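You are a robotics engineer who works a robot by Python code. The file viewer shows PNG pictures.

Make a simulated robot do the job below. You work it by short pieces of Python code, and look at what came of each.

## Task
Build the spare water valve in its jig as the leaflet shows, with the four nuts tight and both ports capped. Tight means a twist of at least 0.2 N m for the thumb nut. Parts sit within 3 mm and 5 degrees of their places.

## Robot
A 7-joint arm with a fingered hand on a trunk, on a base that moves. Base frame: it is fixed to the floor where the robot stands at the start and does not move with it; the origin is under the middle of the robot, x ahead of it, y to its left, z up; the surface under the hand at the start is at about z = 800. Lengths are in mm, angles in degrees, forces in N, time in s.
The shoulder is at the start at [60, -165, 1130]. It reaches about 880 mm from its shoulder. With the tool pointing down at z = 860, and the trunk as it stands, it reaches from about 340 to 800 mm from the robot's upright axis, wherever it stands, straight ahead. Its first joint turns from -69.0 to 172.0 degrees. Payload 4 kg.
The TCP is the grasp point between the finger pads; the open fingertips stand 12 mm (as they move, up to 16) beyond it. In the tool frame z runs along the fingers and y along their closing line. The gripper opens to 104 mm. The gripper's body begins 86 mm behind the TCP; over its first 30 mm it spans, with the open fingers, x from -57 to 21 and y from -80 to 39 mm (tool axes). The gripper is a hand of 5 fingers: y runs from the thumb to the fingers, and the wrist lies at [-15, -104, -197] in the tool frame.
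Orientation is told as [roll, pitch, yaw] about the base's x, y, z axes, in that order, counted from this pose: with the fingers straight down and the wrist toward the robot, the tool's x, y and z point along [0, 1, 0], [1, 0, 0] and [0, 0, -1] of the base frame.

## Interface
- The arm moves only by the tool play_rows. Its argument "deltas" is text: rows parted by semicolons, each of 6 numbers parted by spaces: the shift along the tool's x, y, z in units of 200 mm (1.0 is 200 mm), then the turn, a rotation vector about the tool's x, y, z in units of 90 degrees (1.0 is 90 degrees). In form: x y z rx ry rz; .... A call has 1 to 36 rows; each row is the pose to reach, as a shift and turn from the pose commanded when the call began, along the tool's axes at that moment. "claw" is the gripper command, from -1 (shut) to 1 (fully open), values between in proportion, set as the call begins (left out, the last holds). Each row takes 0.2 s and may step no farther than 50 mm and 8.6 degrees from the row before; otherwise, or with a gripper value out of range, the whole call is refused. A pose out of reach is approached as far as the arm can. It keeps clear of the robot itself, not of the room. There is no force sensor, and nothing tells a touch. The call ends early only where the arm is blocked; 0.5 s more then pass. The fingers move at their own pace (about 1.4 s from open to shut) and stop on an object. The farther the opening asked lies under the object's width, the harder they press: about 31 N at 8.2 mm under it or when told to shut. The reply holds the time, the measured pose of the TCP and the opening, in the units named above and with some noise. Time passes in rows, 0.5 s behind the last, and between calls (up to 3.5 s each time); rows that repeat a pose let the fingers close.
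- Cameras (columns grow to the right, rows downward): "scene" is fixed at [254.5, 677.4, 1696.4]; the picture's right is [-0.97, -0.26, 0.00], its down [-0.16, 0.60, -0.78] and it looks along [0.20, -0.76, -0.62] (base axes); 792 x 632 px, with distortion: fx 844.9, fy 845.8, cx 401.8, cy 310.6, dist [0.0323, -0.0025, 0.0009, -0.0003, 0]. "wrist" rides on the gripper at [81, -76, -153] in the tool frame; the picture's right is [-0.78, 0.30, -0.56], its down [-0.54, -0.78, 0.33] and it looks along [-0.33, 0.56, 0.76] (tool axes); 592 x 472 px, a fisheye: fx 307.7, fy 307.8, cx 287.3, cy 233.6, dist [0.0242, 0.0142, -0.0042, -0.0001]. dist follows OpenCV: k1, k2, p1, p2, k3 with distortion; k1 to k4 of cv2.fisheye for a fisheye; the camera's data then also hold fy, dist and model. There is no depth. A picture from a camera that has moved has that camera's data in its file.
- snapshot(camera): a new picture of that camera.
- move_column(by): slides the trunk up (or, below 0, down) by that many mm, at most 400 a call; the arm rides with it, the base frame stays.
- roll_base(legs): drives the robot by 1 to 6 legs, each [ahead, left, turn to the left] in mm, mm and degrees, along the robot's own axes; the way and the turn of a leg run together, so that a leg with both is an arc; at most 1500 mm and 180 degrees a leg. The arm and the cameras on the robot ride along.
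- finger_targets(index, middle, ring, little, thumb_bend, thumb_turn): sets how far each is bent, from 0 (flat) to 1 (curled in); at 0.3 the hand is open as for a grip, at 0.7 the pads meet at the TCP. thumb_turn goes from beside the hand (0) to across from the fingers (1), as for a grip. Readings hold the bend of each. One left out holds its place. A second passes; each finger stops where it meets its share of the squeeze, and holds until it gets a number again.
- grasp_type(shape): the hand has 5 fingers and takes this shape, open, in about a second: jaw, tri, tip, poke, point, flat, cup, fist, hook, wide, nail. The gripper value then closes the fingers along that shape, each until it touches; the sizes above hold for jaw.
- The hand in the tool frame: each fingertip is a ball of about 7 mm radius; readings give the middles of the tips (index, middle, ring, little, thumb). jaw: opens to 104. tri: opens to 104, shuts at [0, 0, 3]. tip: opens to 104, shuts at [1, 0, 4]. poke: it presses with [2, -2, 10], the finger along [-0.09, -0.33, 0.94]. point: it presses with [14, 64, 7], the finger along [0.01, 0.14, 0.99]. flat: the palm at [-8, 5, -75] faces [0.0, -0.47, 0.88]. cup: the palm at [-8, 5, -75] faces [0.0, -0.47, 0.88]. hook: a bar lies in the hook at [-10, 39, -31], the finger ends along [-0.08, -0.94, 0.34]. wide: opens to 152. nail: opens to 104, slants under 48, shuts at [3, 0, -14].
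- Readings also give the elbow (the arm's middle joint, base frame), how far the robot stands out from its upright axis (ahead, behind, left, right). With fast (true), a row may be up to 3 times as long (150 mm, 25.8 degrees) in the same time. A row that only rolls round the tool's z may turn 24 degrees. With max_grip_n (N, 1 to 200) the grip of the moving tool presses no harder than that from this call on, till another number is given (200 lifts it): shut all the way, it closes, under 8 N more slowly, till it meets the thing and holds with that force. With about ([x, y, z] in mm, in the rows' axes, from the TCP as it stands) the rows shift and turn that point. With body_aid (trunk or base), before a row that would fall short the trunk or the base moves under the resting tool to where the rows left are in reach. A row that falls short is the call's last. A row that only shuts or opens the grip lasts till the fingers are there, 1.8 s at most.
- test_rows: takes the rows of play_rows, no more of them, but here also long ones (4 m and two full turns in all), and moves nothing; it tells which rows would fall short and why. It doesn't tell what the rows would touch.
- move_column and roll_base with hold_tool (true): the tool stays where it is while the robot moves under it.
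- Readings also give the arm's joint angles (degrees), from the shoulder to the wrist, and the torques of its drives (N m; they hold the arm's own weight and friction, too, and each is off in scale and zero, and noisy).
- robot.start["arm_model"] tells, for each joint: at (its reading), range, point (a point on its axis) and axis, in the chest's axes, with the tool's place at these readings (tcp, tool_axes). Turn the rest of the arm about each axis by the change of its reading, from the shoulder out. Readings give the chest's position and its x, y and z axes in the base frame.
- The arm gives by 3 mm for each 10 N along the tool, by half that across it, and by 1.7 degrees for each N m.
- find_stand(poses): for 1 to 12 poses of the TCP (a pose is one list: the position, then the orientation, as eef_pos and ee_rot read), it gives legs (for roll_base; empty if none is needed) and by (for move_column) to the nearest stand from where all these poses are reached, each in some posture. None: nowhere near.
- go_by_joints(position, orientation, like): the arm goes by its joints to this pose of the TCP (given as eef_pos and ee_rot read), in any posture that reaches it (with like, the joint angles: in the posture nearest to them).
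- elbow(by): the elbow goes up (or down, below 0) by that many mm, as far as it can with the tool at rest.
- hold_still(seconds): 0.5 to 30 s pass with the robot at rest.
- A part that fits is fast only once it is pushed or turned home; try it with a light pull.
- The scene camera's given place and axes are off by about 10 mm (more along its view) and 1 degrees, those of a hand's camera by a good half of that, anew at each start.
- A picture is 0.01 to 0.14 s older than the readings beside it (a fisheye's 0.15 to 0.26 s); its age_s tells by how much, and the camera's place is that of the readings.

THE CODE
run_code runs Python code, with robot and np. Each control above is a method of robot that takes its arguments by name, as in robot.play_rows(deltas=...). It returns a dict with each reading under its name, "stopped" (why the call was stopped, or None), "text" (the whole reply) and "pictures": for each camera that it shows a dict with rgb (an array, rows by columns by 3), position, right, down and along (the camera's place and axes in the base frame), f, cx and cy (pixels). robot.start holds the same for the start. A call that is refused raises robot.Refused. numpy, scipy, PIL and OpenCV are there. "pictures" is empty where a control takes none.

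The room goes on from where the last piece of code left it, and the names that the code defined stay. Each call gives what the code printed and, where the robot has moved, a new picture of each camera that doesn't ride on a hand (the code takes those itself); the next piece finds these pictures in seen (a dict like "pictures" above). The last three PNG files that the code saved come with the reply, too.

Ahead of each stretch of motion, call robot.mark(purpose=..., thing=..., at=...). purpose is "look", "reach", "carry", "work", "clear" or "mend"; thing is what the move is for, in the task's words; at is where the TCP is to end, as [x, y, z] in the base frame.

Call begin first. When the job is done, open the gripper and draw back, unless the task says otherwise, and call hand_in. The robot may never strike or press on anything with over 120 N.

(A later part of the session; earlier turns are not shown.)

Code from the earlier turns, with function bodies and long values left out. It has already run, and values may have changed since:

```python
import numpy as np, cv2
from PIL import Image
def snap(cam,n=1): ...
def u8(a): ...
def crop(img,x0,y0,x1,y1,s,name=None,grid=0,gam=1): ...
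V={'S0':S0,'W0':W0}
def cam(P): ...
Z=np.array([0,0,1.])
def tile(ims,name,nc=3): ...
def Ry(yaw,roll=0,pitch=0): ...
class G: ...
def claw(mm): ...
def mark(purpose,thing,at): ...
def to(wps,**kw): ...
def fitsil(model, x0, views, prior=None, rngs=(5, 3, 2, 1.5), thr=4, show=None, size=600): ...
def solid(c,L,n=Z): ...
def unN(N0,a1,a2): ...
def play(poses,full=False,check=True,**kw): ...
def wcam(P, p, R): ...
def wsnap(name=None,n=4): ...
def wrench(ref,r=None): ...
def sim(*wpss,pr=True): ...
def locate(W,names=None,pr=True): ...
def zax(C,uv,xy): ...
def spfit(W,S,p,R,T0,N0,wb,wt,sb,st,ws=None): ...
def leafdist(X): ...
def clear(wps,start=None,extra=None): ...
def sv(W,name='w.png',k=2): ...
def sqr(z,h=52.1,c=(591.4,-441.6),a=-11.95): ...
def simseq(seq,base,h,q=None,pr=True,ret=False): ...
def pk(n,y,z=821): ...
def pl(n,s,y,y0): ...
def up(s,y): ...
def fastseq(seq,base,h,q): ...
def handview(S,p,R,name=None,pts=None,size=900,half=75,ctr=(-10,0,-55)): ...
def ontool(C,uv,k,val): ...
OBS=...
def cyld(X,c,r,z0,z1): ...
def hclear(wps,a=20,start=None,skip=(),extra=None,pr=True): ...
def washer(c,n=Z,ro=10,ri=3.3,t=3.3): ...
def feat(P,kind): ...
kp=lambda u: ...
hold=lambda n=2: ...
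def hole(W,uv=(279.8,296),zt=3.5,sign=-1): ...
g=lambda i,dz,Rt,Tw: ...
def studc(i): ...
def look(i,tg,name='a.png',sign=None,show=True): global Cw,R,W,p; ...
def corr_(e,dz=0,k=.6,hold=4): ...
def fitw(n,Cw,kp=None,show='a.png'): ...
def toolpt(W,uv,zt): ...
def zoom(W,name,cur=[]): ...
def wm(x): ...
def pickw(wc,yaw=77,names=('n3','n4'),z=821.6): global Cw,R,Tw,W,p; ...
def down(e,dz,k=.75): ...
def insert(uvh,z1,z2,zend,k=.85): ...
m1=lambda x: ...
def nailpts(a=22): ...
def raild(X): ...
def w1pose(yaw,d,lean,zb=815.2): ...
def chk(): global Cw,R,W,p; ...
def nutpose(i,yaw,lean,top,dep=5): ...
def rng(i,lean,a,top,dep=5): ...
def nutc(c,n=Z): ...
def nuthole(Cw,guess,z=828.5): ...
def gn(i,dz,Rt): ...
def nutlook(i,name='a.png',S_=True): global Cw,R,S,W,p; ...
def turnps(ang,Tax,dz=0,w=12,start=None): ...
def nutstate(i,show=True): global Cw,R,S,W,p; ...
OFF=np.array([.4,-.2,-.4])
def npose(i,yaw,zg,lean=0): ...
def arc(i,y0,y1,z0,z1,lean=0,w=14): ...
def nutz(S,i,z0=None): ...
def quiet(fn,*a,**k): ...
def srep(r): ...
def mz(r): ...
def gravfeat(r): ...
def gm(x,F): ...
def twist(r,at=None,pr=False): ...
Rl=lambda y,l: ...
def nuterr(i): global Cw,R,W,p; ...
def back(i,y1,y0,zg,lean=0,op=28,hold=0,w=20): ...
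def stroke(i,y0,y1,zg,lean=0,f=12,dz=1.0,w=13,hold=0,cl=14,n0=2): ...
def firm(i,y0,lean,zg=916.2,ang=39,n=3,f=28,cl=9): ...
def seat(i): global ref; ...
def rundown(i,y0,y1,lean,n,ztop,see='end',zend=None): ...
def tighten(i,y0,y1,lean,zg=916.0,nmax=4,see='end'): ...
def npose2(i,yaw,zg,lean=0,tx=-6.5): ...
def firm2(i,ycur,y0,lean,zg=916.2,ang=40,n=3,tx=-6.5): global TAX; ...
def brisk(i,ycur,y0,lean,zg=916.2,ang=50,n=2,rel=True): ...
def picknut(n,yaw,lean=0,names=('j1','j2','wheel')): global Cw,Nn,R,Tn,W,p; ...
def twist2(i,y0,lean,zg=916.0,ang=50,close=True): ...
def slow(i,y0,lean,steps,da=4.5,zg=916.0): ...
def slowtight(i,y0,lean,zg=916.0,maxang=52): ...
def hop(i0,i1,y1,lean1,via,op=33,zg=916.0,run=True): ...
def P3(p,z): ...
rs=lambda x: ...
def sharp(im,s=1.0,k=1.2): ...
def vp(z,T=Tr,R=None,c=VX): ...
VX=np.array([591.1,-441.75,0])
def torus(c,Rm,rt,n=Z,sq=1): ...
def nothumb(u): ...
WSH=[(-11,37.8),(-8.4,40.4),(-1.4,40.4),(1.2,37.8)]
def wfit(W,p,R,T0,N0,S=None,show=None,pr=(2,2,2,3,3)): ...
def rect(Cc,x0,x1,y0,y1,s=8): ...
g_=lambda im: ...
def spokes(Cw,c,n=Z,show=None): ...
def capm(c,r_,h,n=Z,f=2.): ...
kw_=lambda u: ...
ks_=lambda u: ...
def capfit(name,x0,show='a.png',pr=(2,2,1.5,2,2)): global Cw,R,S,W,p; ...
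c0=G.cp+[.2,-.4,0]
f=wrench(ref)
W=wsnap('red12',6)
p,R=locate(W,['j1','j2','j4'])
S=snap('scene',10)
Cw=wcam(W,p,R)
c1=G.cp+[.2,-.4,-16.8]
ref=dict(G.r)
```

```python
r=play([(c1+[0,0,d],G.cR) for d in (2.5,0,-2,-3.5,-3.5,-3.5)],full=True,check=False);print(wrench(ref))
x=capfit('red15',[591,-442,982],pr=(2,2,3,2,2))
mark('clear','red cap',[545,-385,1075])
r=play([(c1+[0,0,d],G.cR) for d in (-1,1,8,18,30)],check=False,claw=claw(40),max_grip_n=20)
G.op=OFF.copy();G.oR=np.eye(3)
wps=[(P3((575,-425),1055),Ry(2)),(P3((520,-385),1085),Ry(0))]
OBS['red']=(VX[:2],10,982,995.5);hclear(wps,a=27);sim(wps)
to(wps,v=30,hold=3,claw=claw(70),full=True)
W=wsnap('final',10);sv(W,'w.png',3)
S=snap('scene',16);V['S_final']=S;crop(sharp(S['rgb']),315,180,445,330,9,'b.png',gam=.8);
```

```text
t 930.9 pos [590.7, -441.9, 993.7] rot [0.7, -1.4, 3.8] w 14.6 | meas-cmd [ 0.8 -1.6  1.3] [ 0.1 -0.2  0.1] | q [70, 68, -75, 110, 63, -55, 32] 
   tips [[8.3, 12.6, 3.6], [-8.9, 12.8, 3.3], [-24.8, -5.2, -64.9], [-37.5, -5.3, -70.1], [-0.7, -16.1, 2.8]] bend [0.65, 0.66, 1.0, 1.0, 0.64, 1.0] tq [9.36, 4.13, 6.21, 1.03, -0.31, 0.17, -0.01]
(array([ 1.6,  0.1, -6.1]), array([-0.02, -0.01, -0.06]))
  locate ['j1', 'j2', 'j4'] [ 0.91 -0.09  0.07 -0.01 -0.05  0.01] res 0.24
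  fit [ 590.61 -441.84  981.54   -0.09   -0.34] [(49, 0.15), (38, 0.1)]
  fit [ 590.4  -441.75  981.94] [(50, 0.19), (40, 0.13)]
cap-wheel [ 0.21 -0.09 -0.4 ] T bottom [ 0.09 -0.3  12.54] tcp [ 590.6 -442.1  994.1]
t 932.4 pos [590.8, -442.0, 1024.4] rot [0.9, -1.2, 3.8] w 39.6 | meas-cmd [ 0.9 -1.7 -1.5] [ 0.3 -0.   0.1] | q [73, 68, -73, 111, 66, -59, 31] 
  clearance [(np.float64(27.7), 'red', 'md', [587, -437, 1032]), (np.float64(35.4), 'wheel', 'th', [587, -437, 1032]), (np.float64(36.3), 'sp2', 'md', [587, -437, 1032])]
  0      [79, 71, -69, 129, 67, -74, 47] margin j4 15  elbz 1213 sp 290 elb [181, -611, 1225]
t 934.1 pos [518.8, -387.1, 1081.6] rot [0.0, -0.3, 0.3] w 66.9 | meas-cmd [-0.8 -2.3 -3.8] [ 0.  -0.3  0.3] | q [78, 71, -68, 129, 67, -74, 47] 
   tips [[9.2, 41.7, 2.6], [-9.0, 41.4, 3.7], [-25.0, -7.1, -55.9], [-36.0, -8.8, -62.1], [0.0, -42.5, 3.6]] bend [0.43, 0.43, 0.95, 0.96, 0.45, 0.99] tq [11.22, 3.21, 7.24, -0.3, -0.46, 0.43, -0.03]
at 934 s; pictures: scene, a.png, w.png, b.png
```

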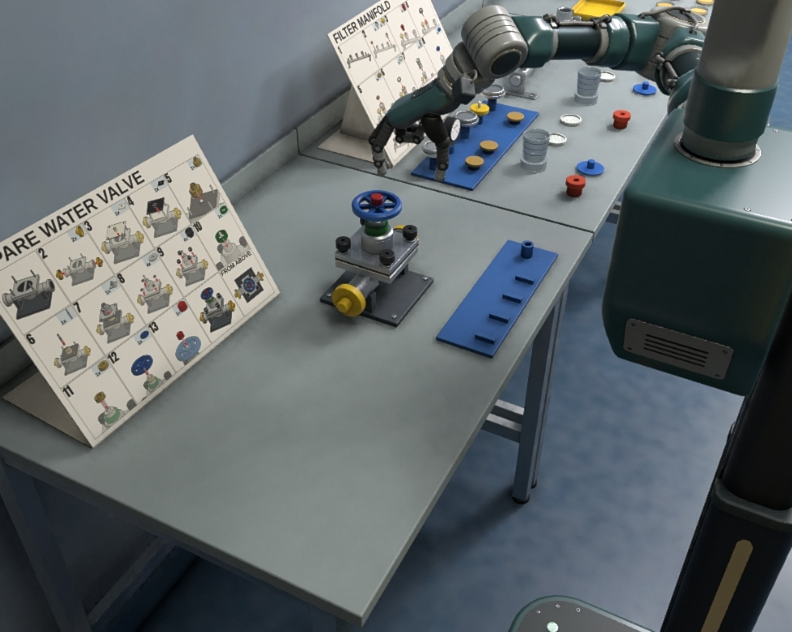

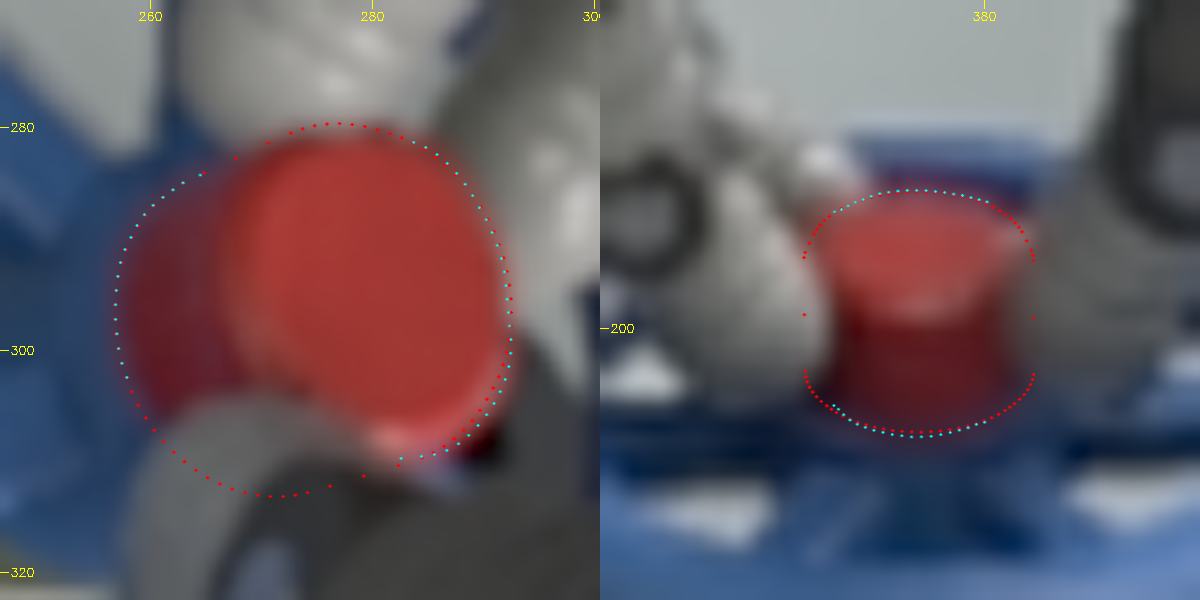

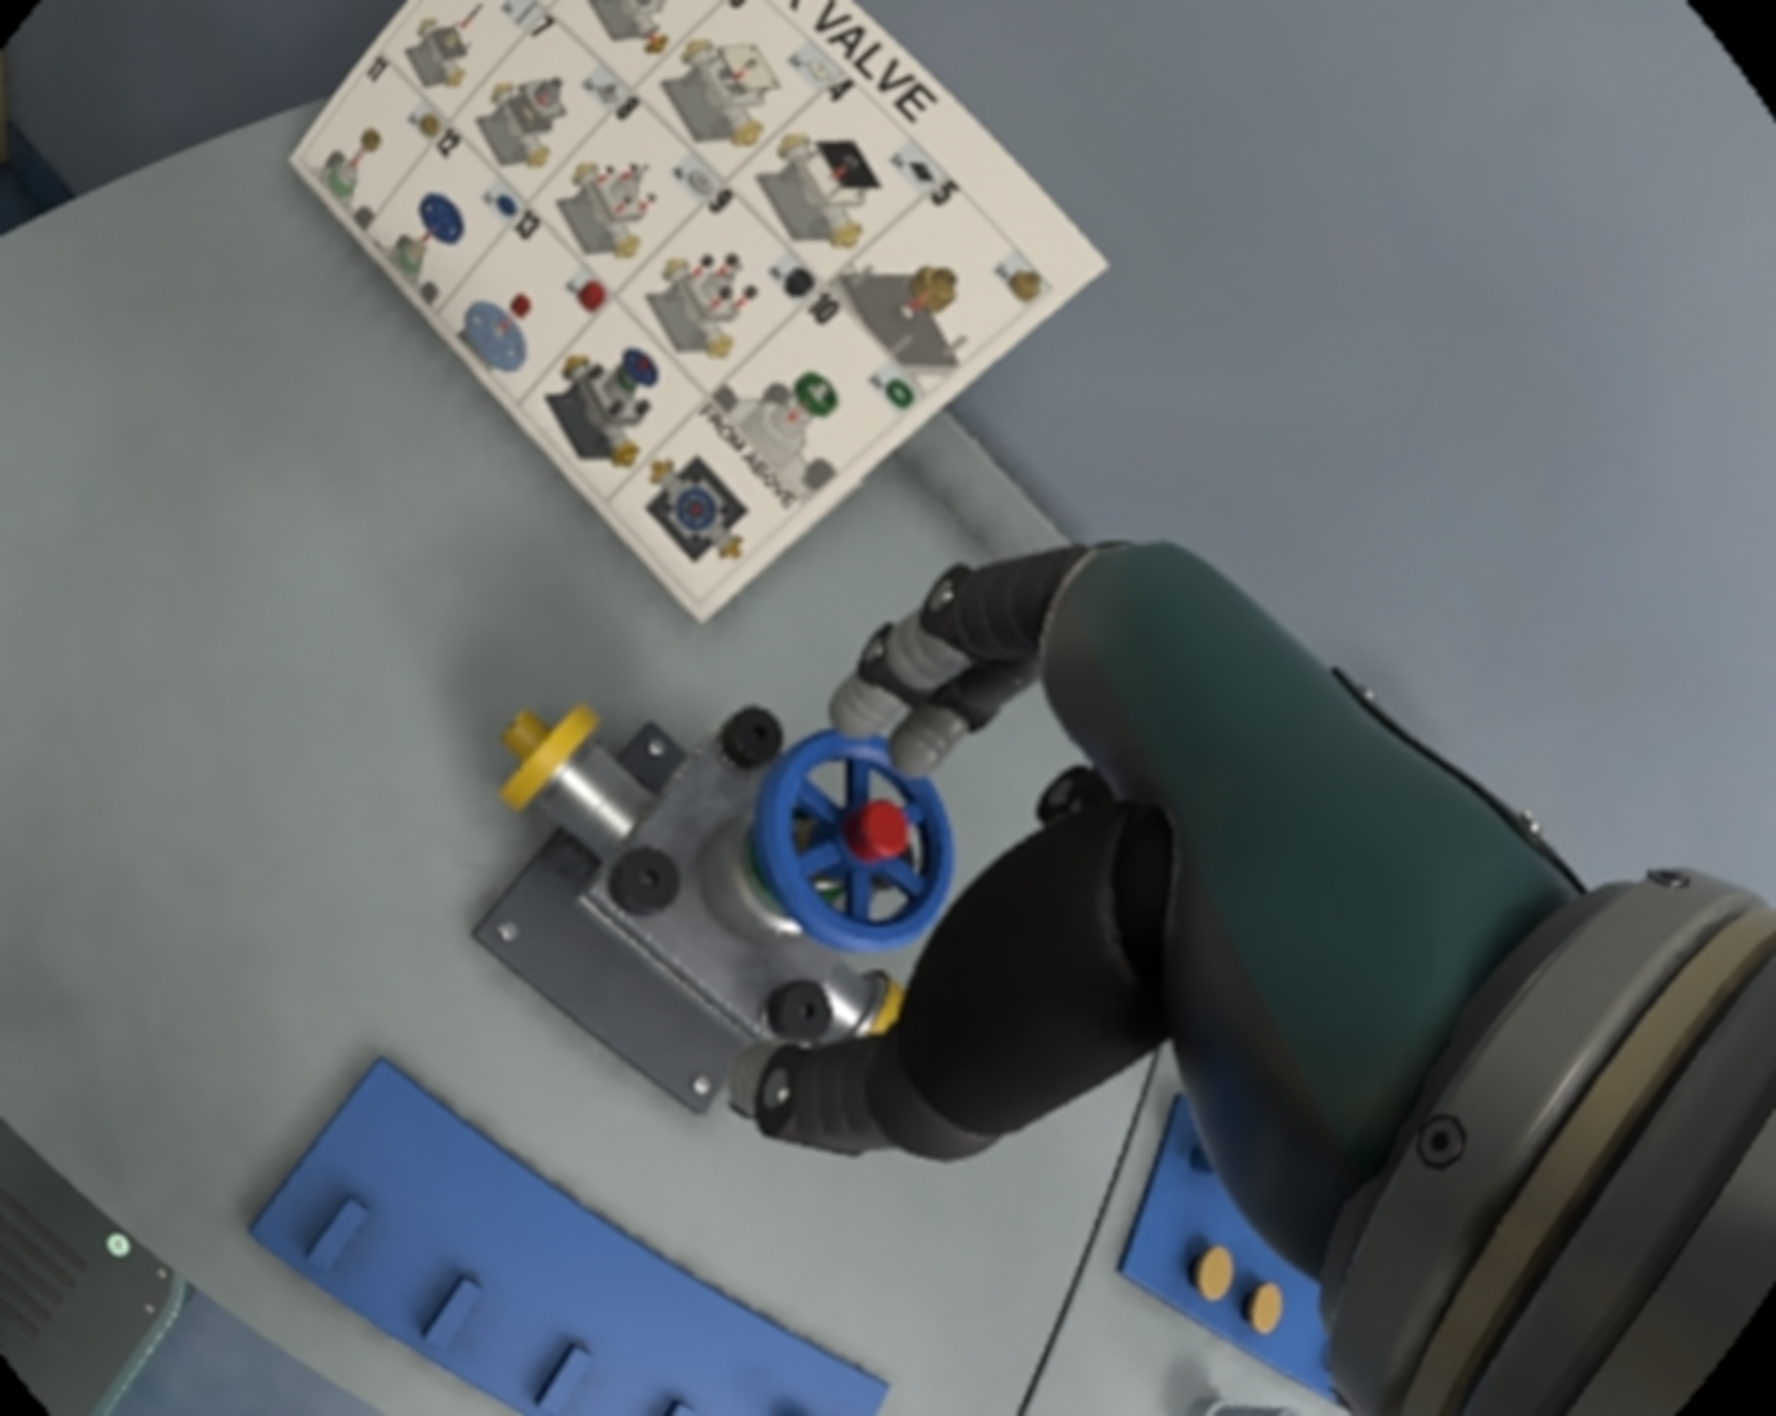

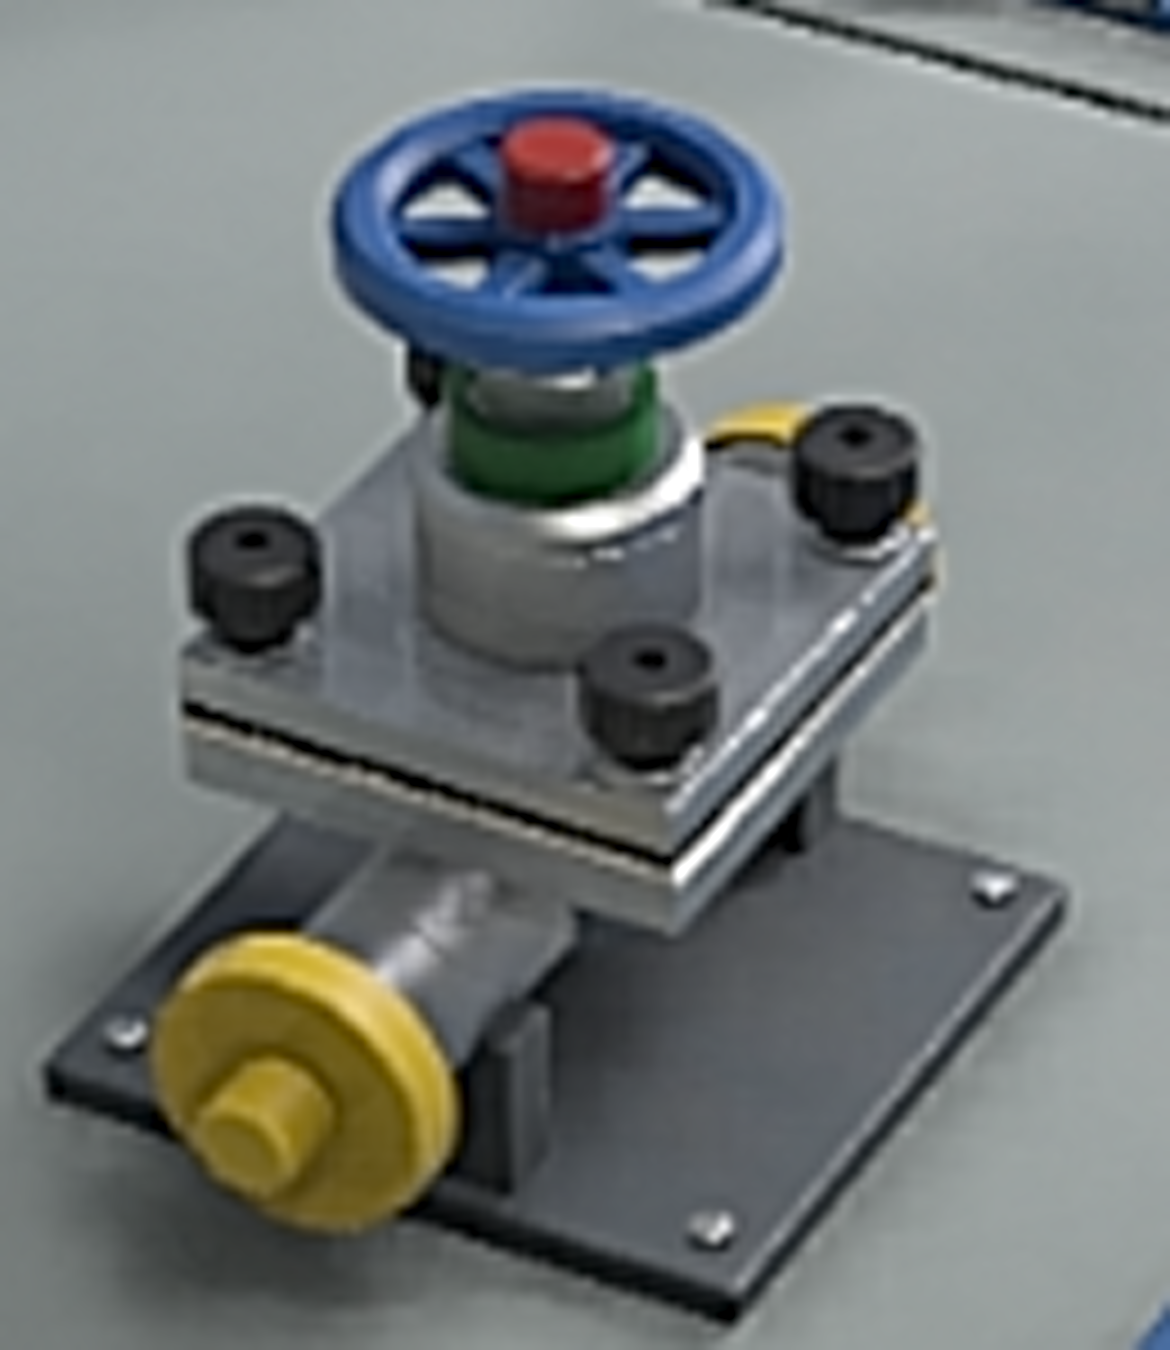

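```python
p,R=locate(W,['j1','j2','j4']);Cw=wcam(W,p,R);Cs=cam(S)
x=fitsil(lambda x:[capm(x[:3],9.85,13.2,unN(Z,x[3],x[4]))],[591,-441.6,982,0,0],[(Cw,'red',1,None),(Cs,'red',.7,None)],prior=(2,2,2,3,3),rngs=(3,2,1.5))
xw=fitsil(lambda x:[solid(x[:3],WSH,unN(Z,x[3],x[4]))],[591,-441.7,982,0,0],[(Cw,'blue',1,lambda u:u[:,1]>257),(Cs,'blue',.7,None)],rngs=(2,1.5),prior=[2,2,2,3,3])
print('spokes',spokes(Cs,P3(VX,982)),spokes(Cw,P3(VX,982)),'(ports 18 mod 60)')
try: print([nutz(S,i,921) for i in (0,1,2)])
except Exception as e: print(e)
A=V['S0']['rgb'].astype(np.float32);B=S['rgb']
Image.fromarray(np.hstack([u8(A),u8(B)])).save('a.png')
Image.fromarray(u8(np.clip(np.abs(B-A*(np.median(B)/np.median(A)))*4,0,255))).resize((1584,1264)).save('b.png')
```

```text
locate ['j1', 'j2', 'j4'] [ 0.68 -0.38  0.31 -0.03 -0.08 -0.01] res 0.29
  fit [ 591.03 -441.1   981.59   -1.2    -2.28] [(80, 0.21), (80, 0.12)]
  fit [ 590.73 -441.46  982.14    0.05    0.24] [(53, 0.12), (78, 0.14)]
spokes 19.542583474696166 16.606390598763884 (ports 18 mod 60)
[(np.float64(920.98), array([342.64, 239.59])), (np.float64(921.09), array([386.84, 252.9 ])), (np.float64(921.4), array([409.52, 227.95]))]
at 934 s; pictures: a.png, b.png
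```

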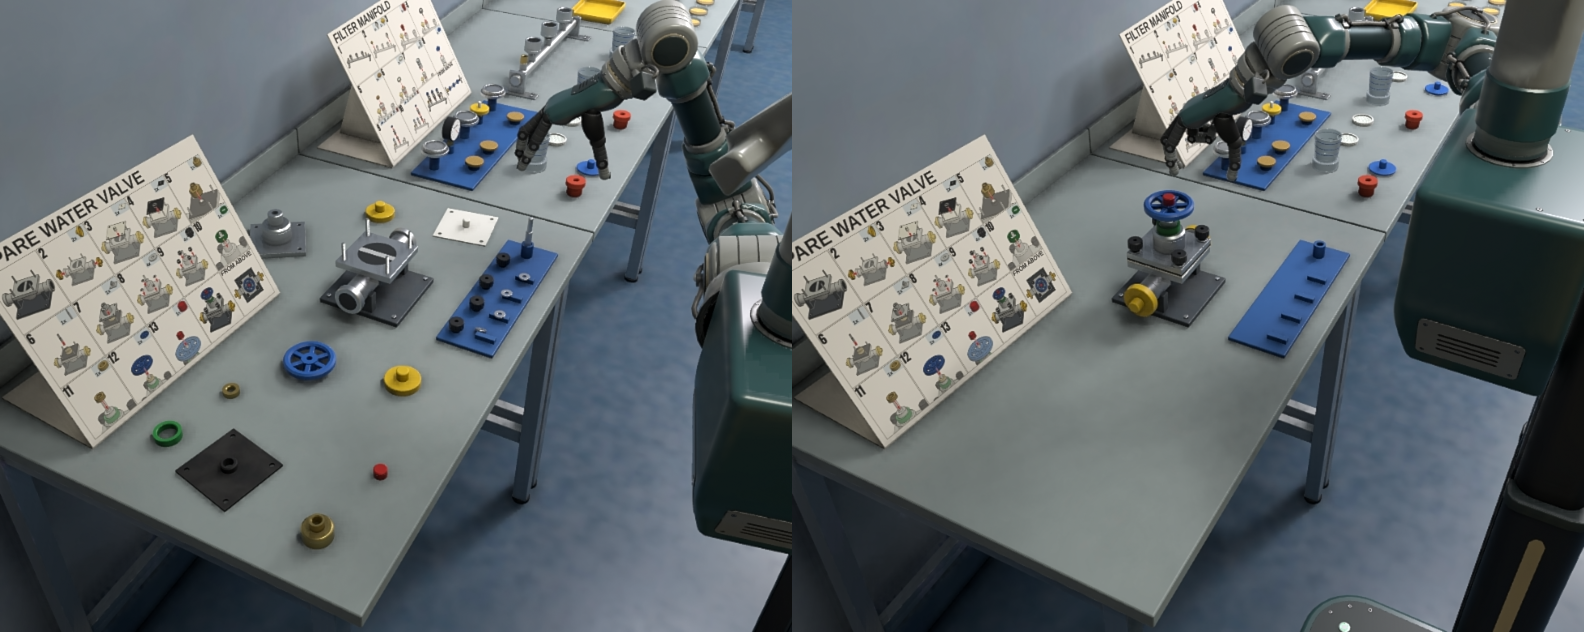

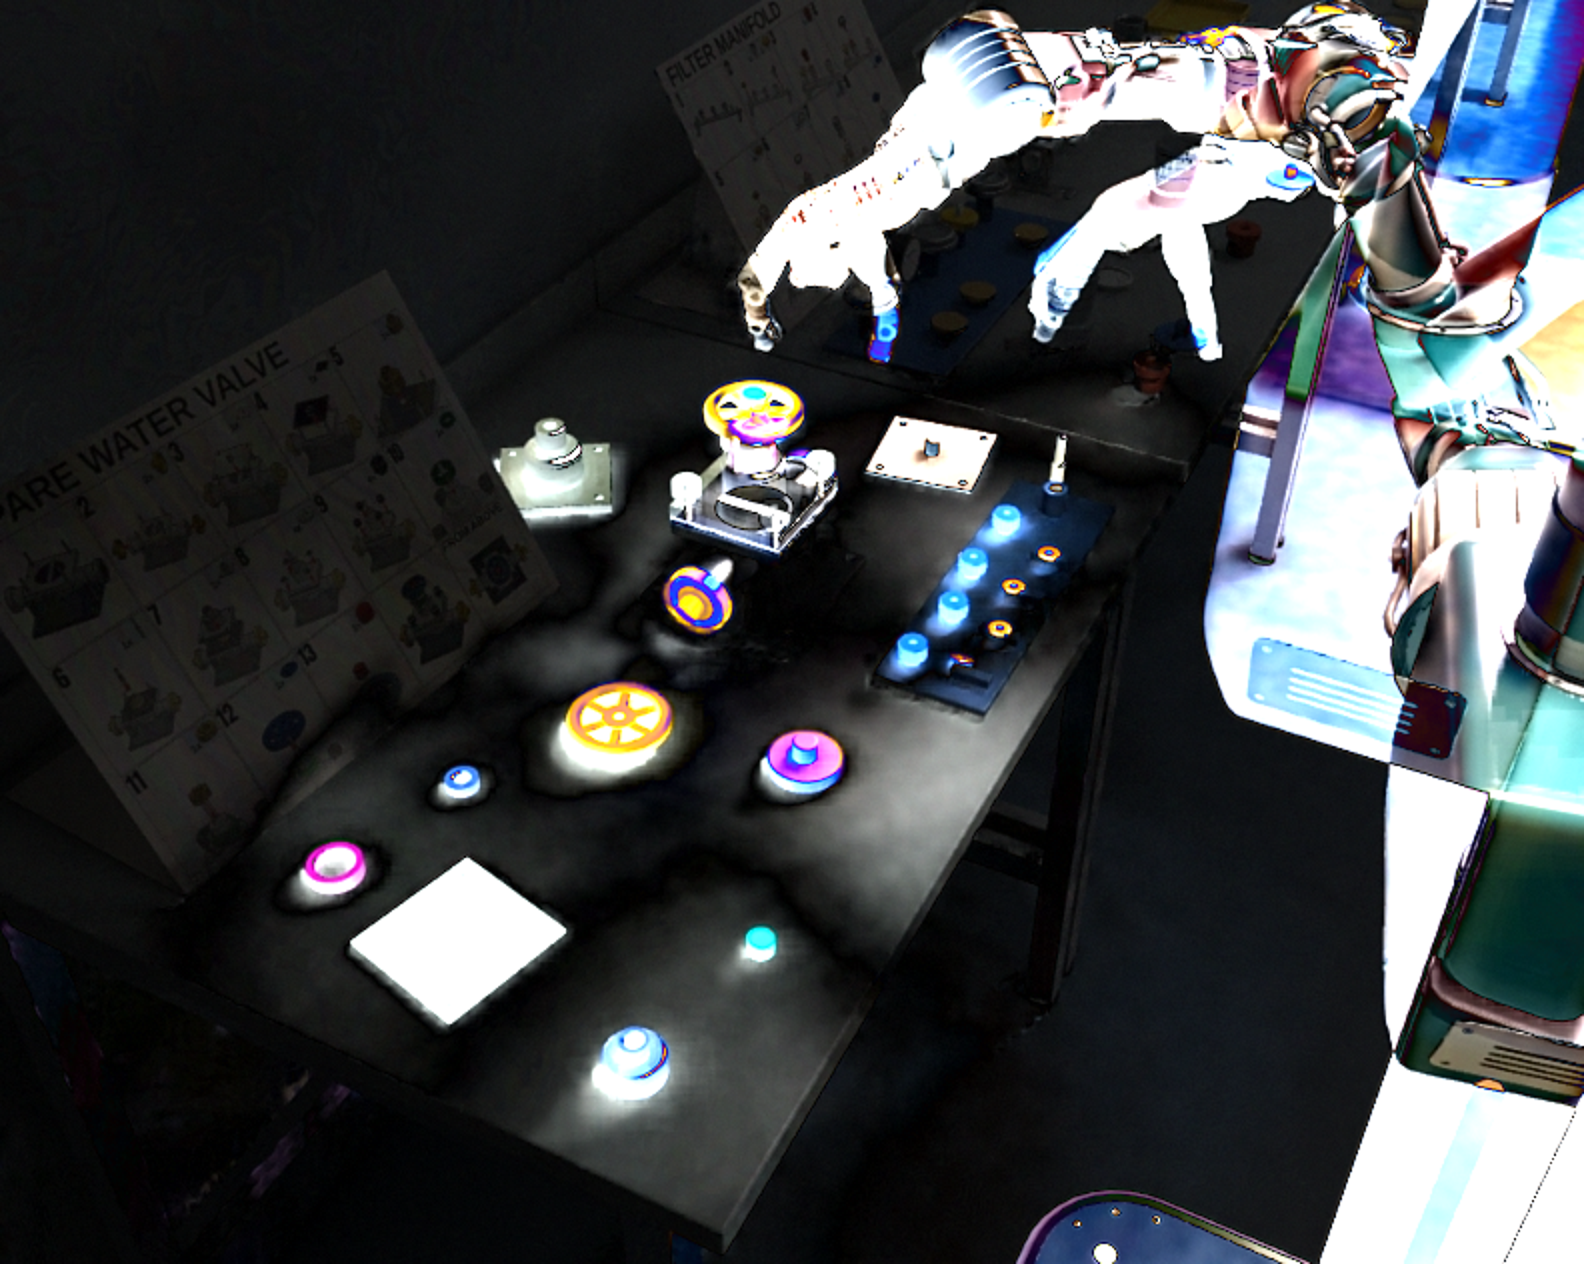

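Request:
hand_in()

```text
Handed in.
```

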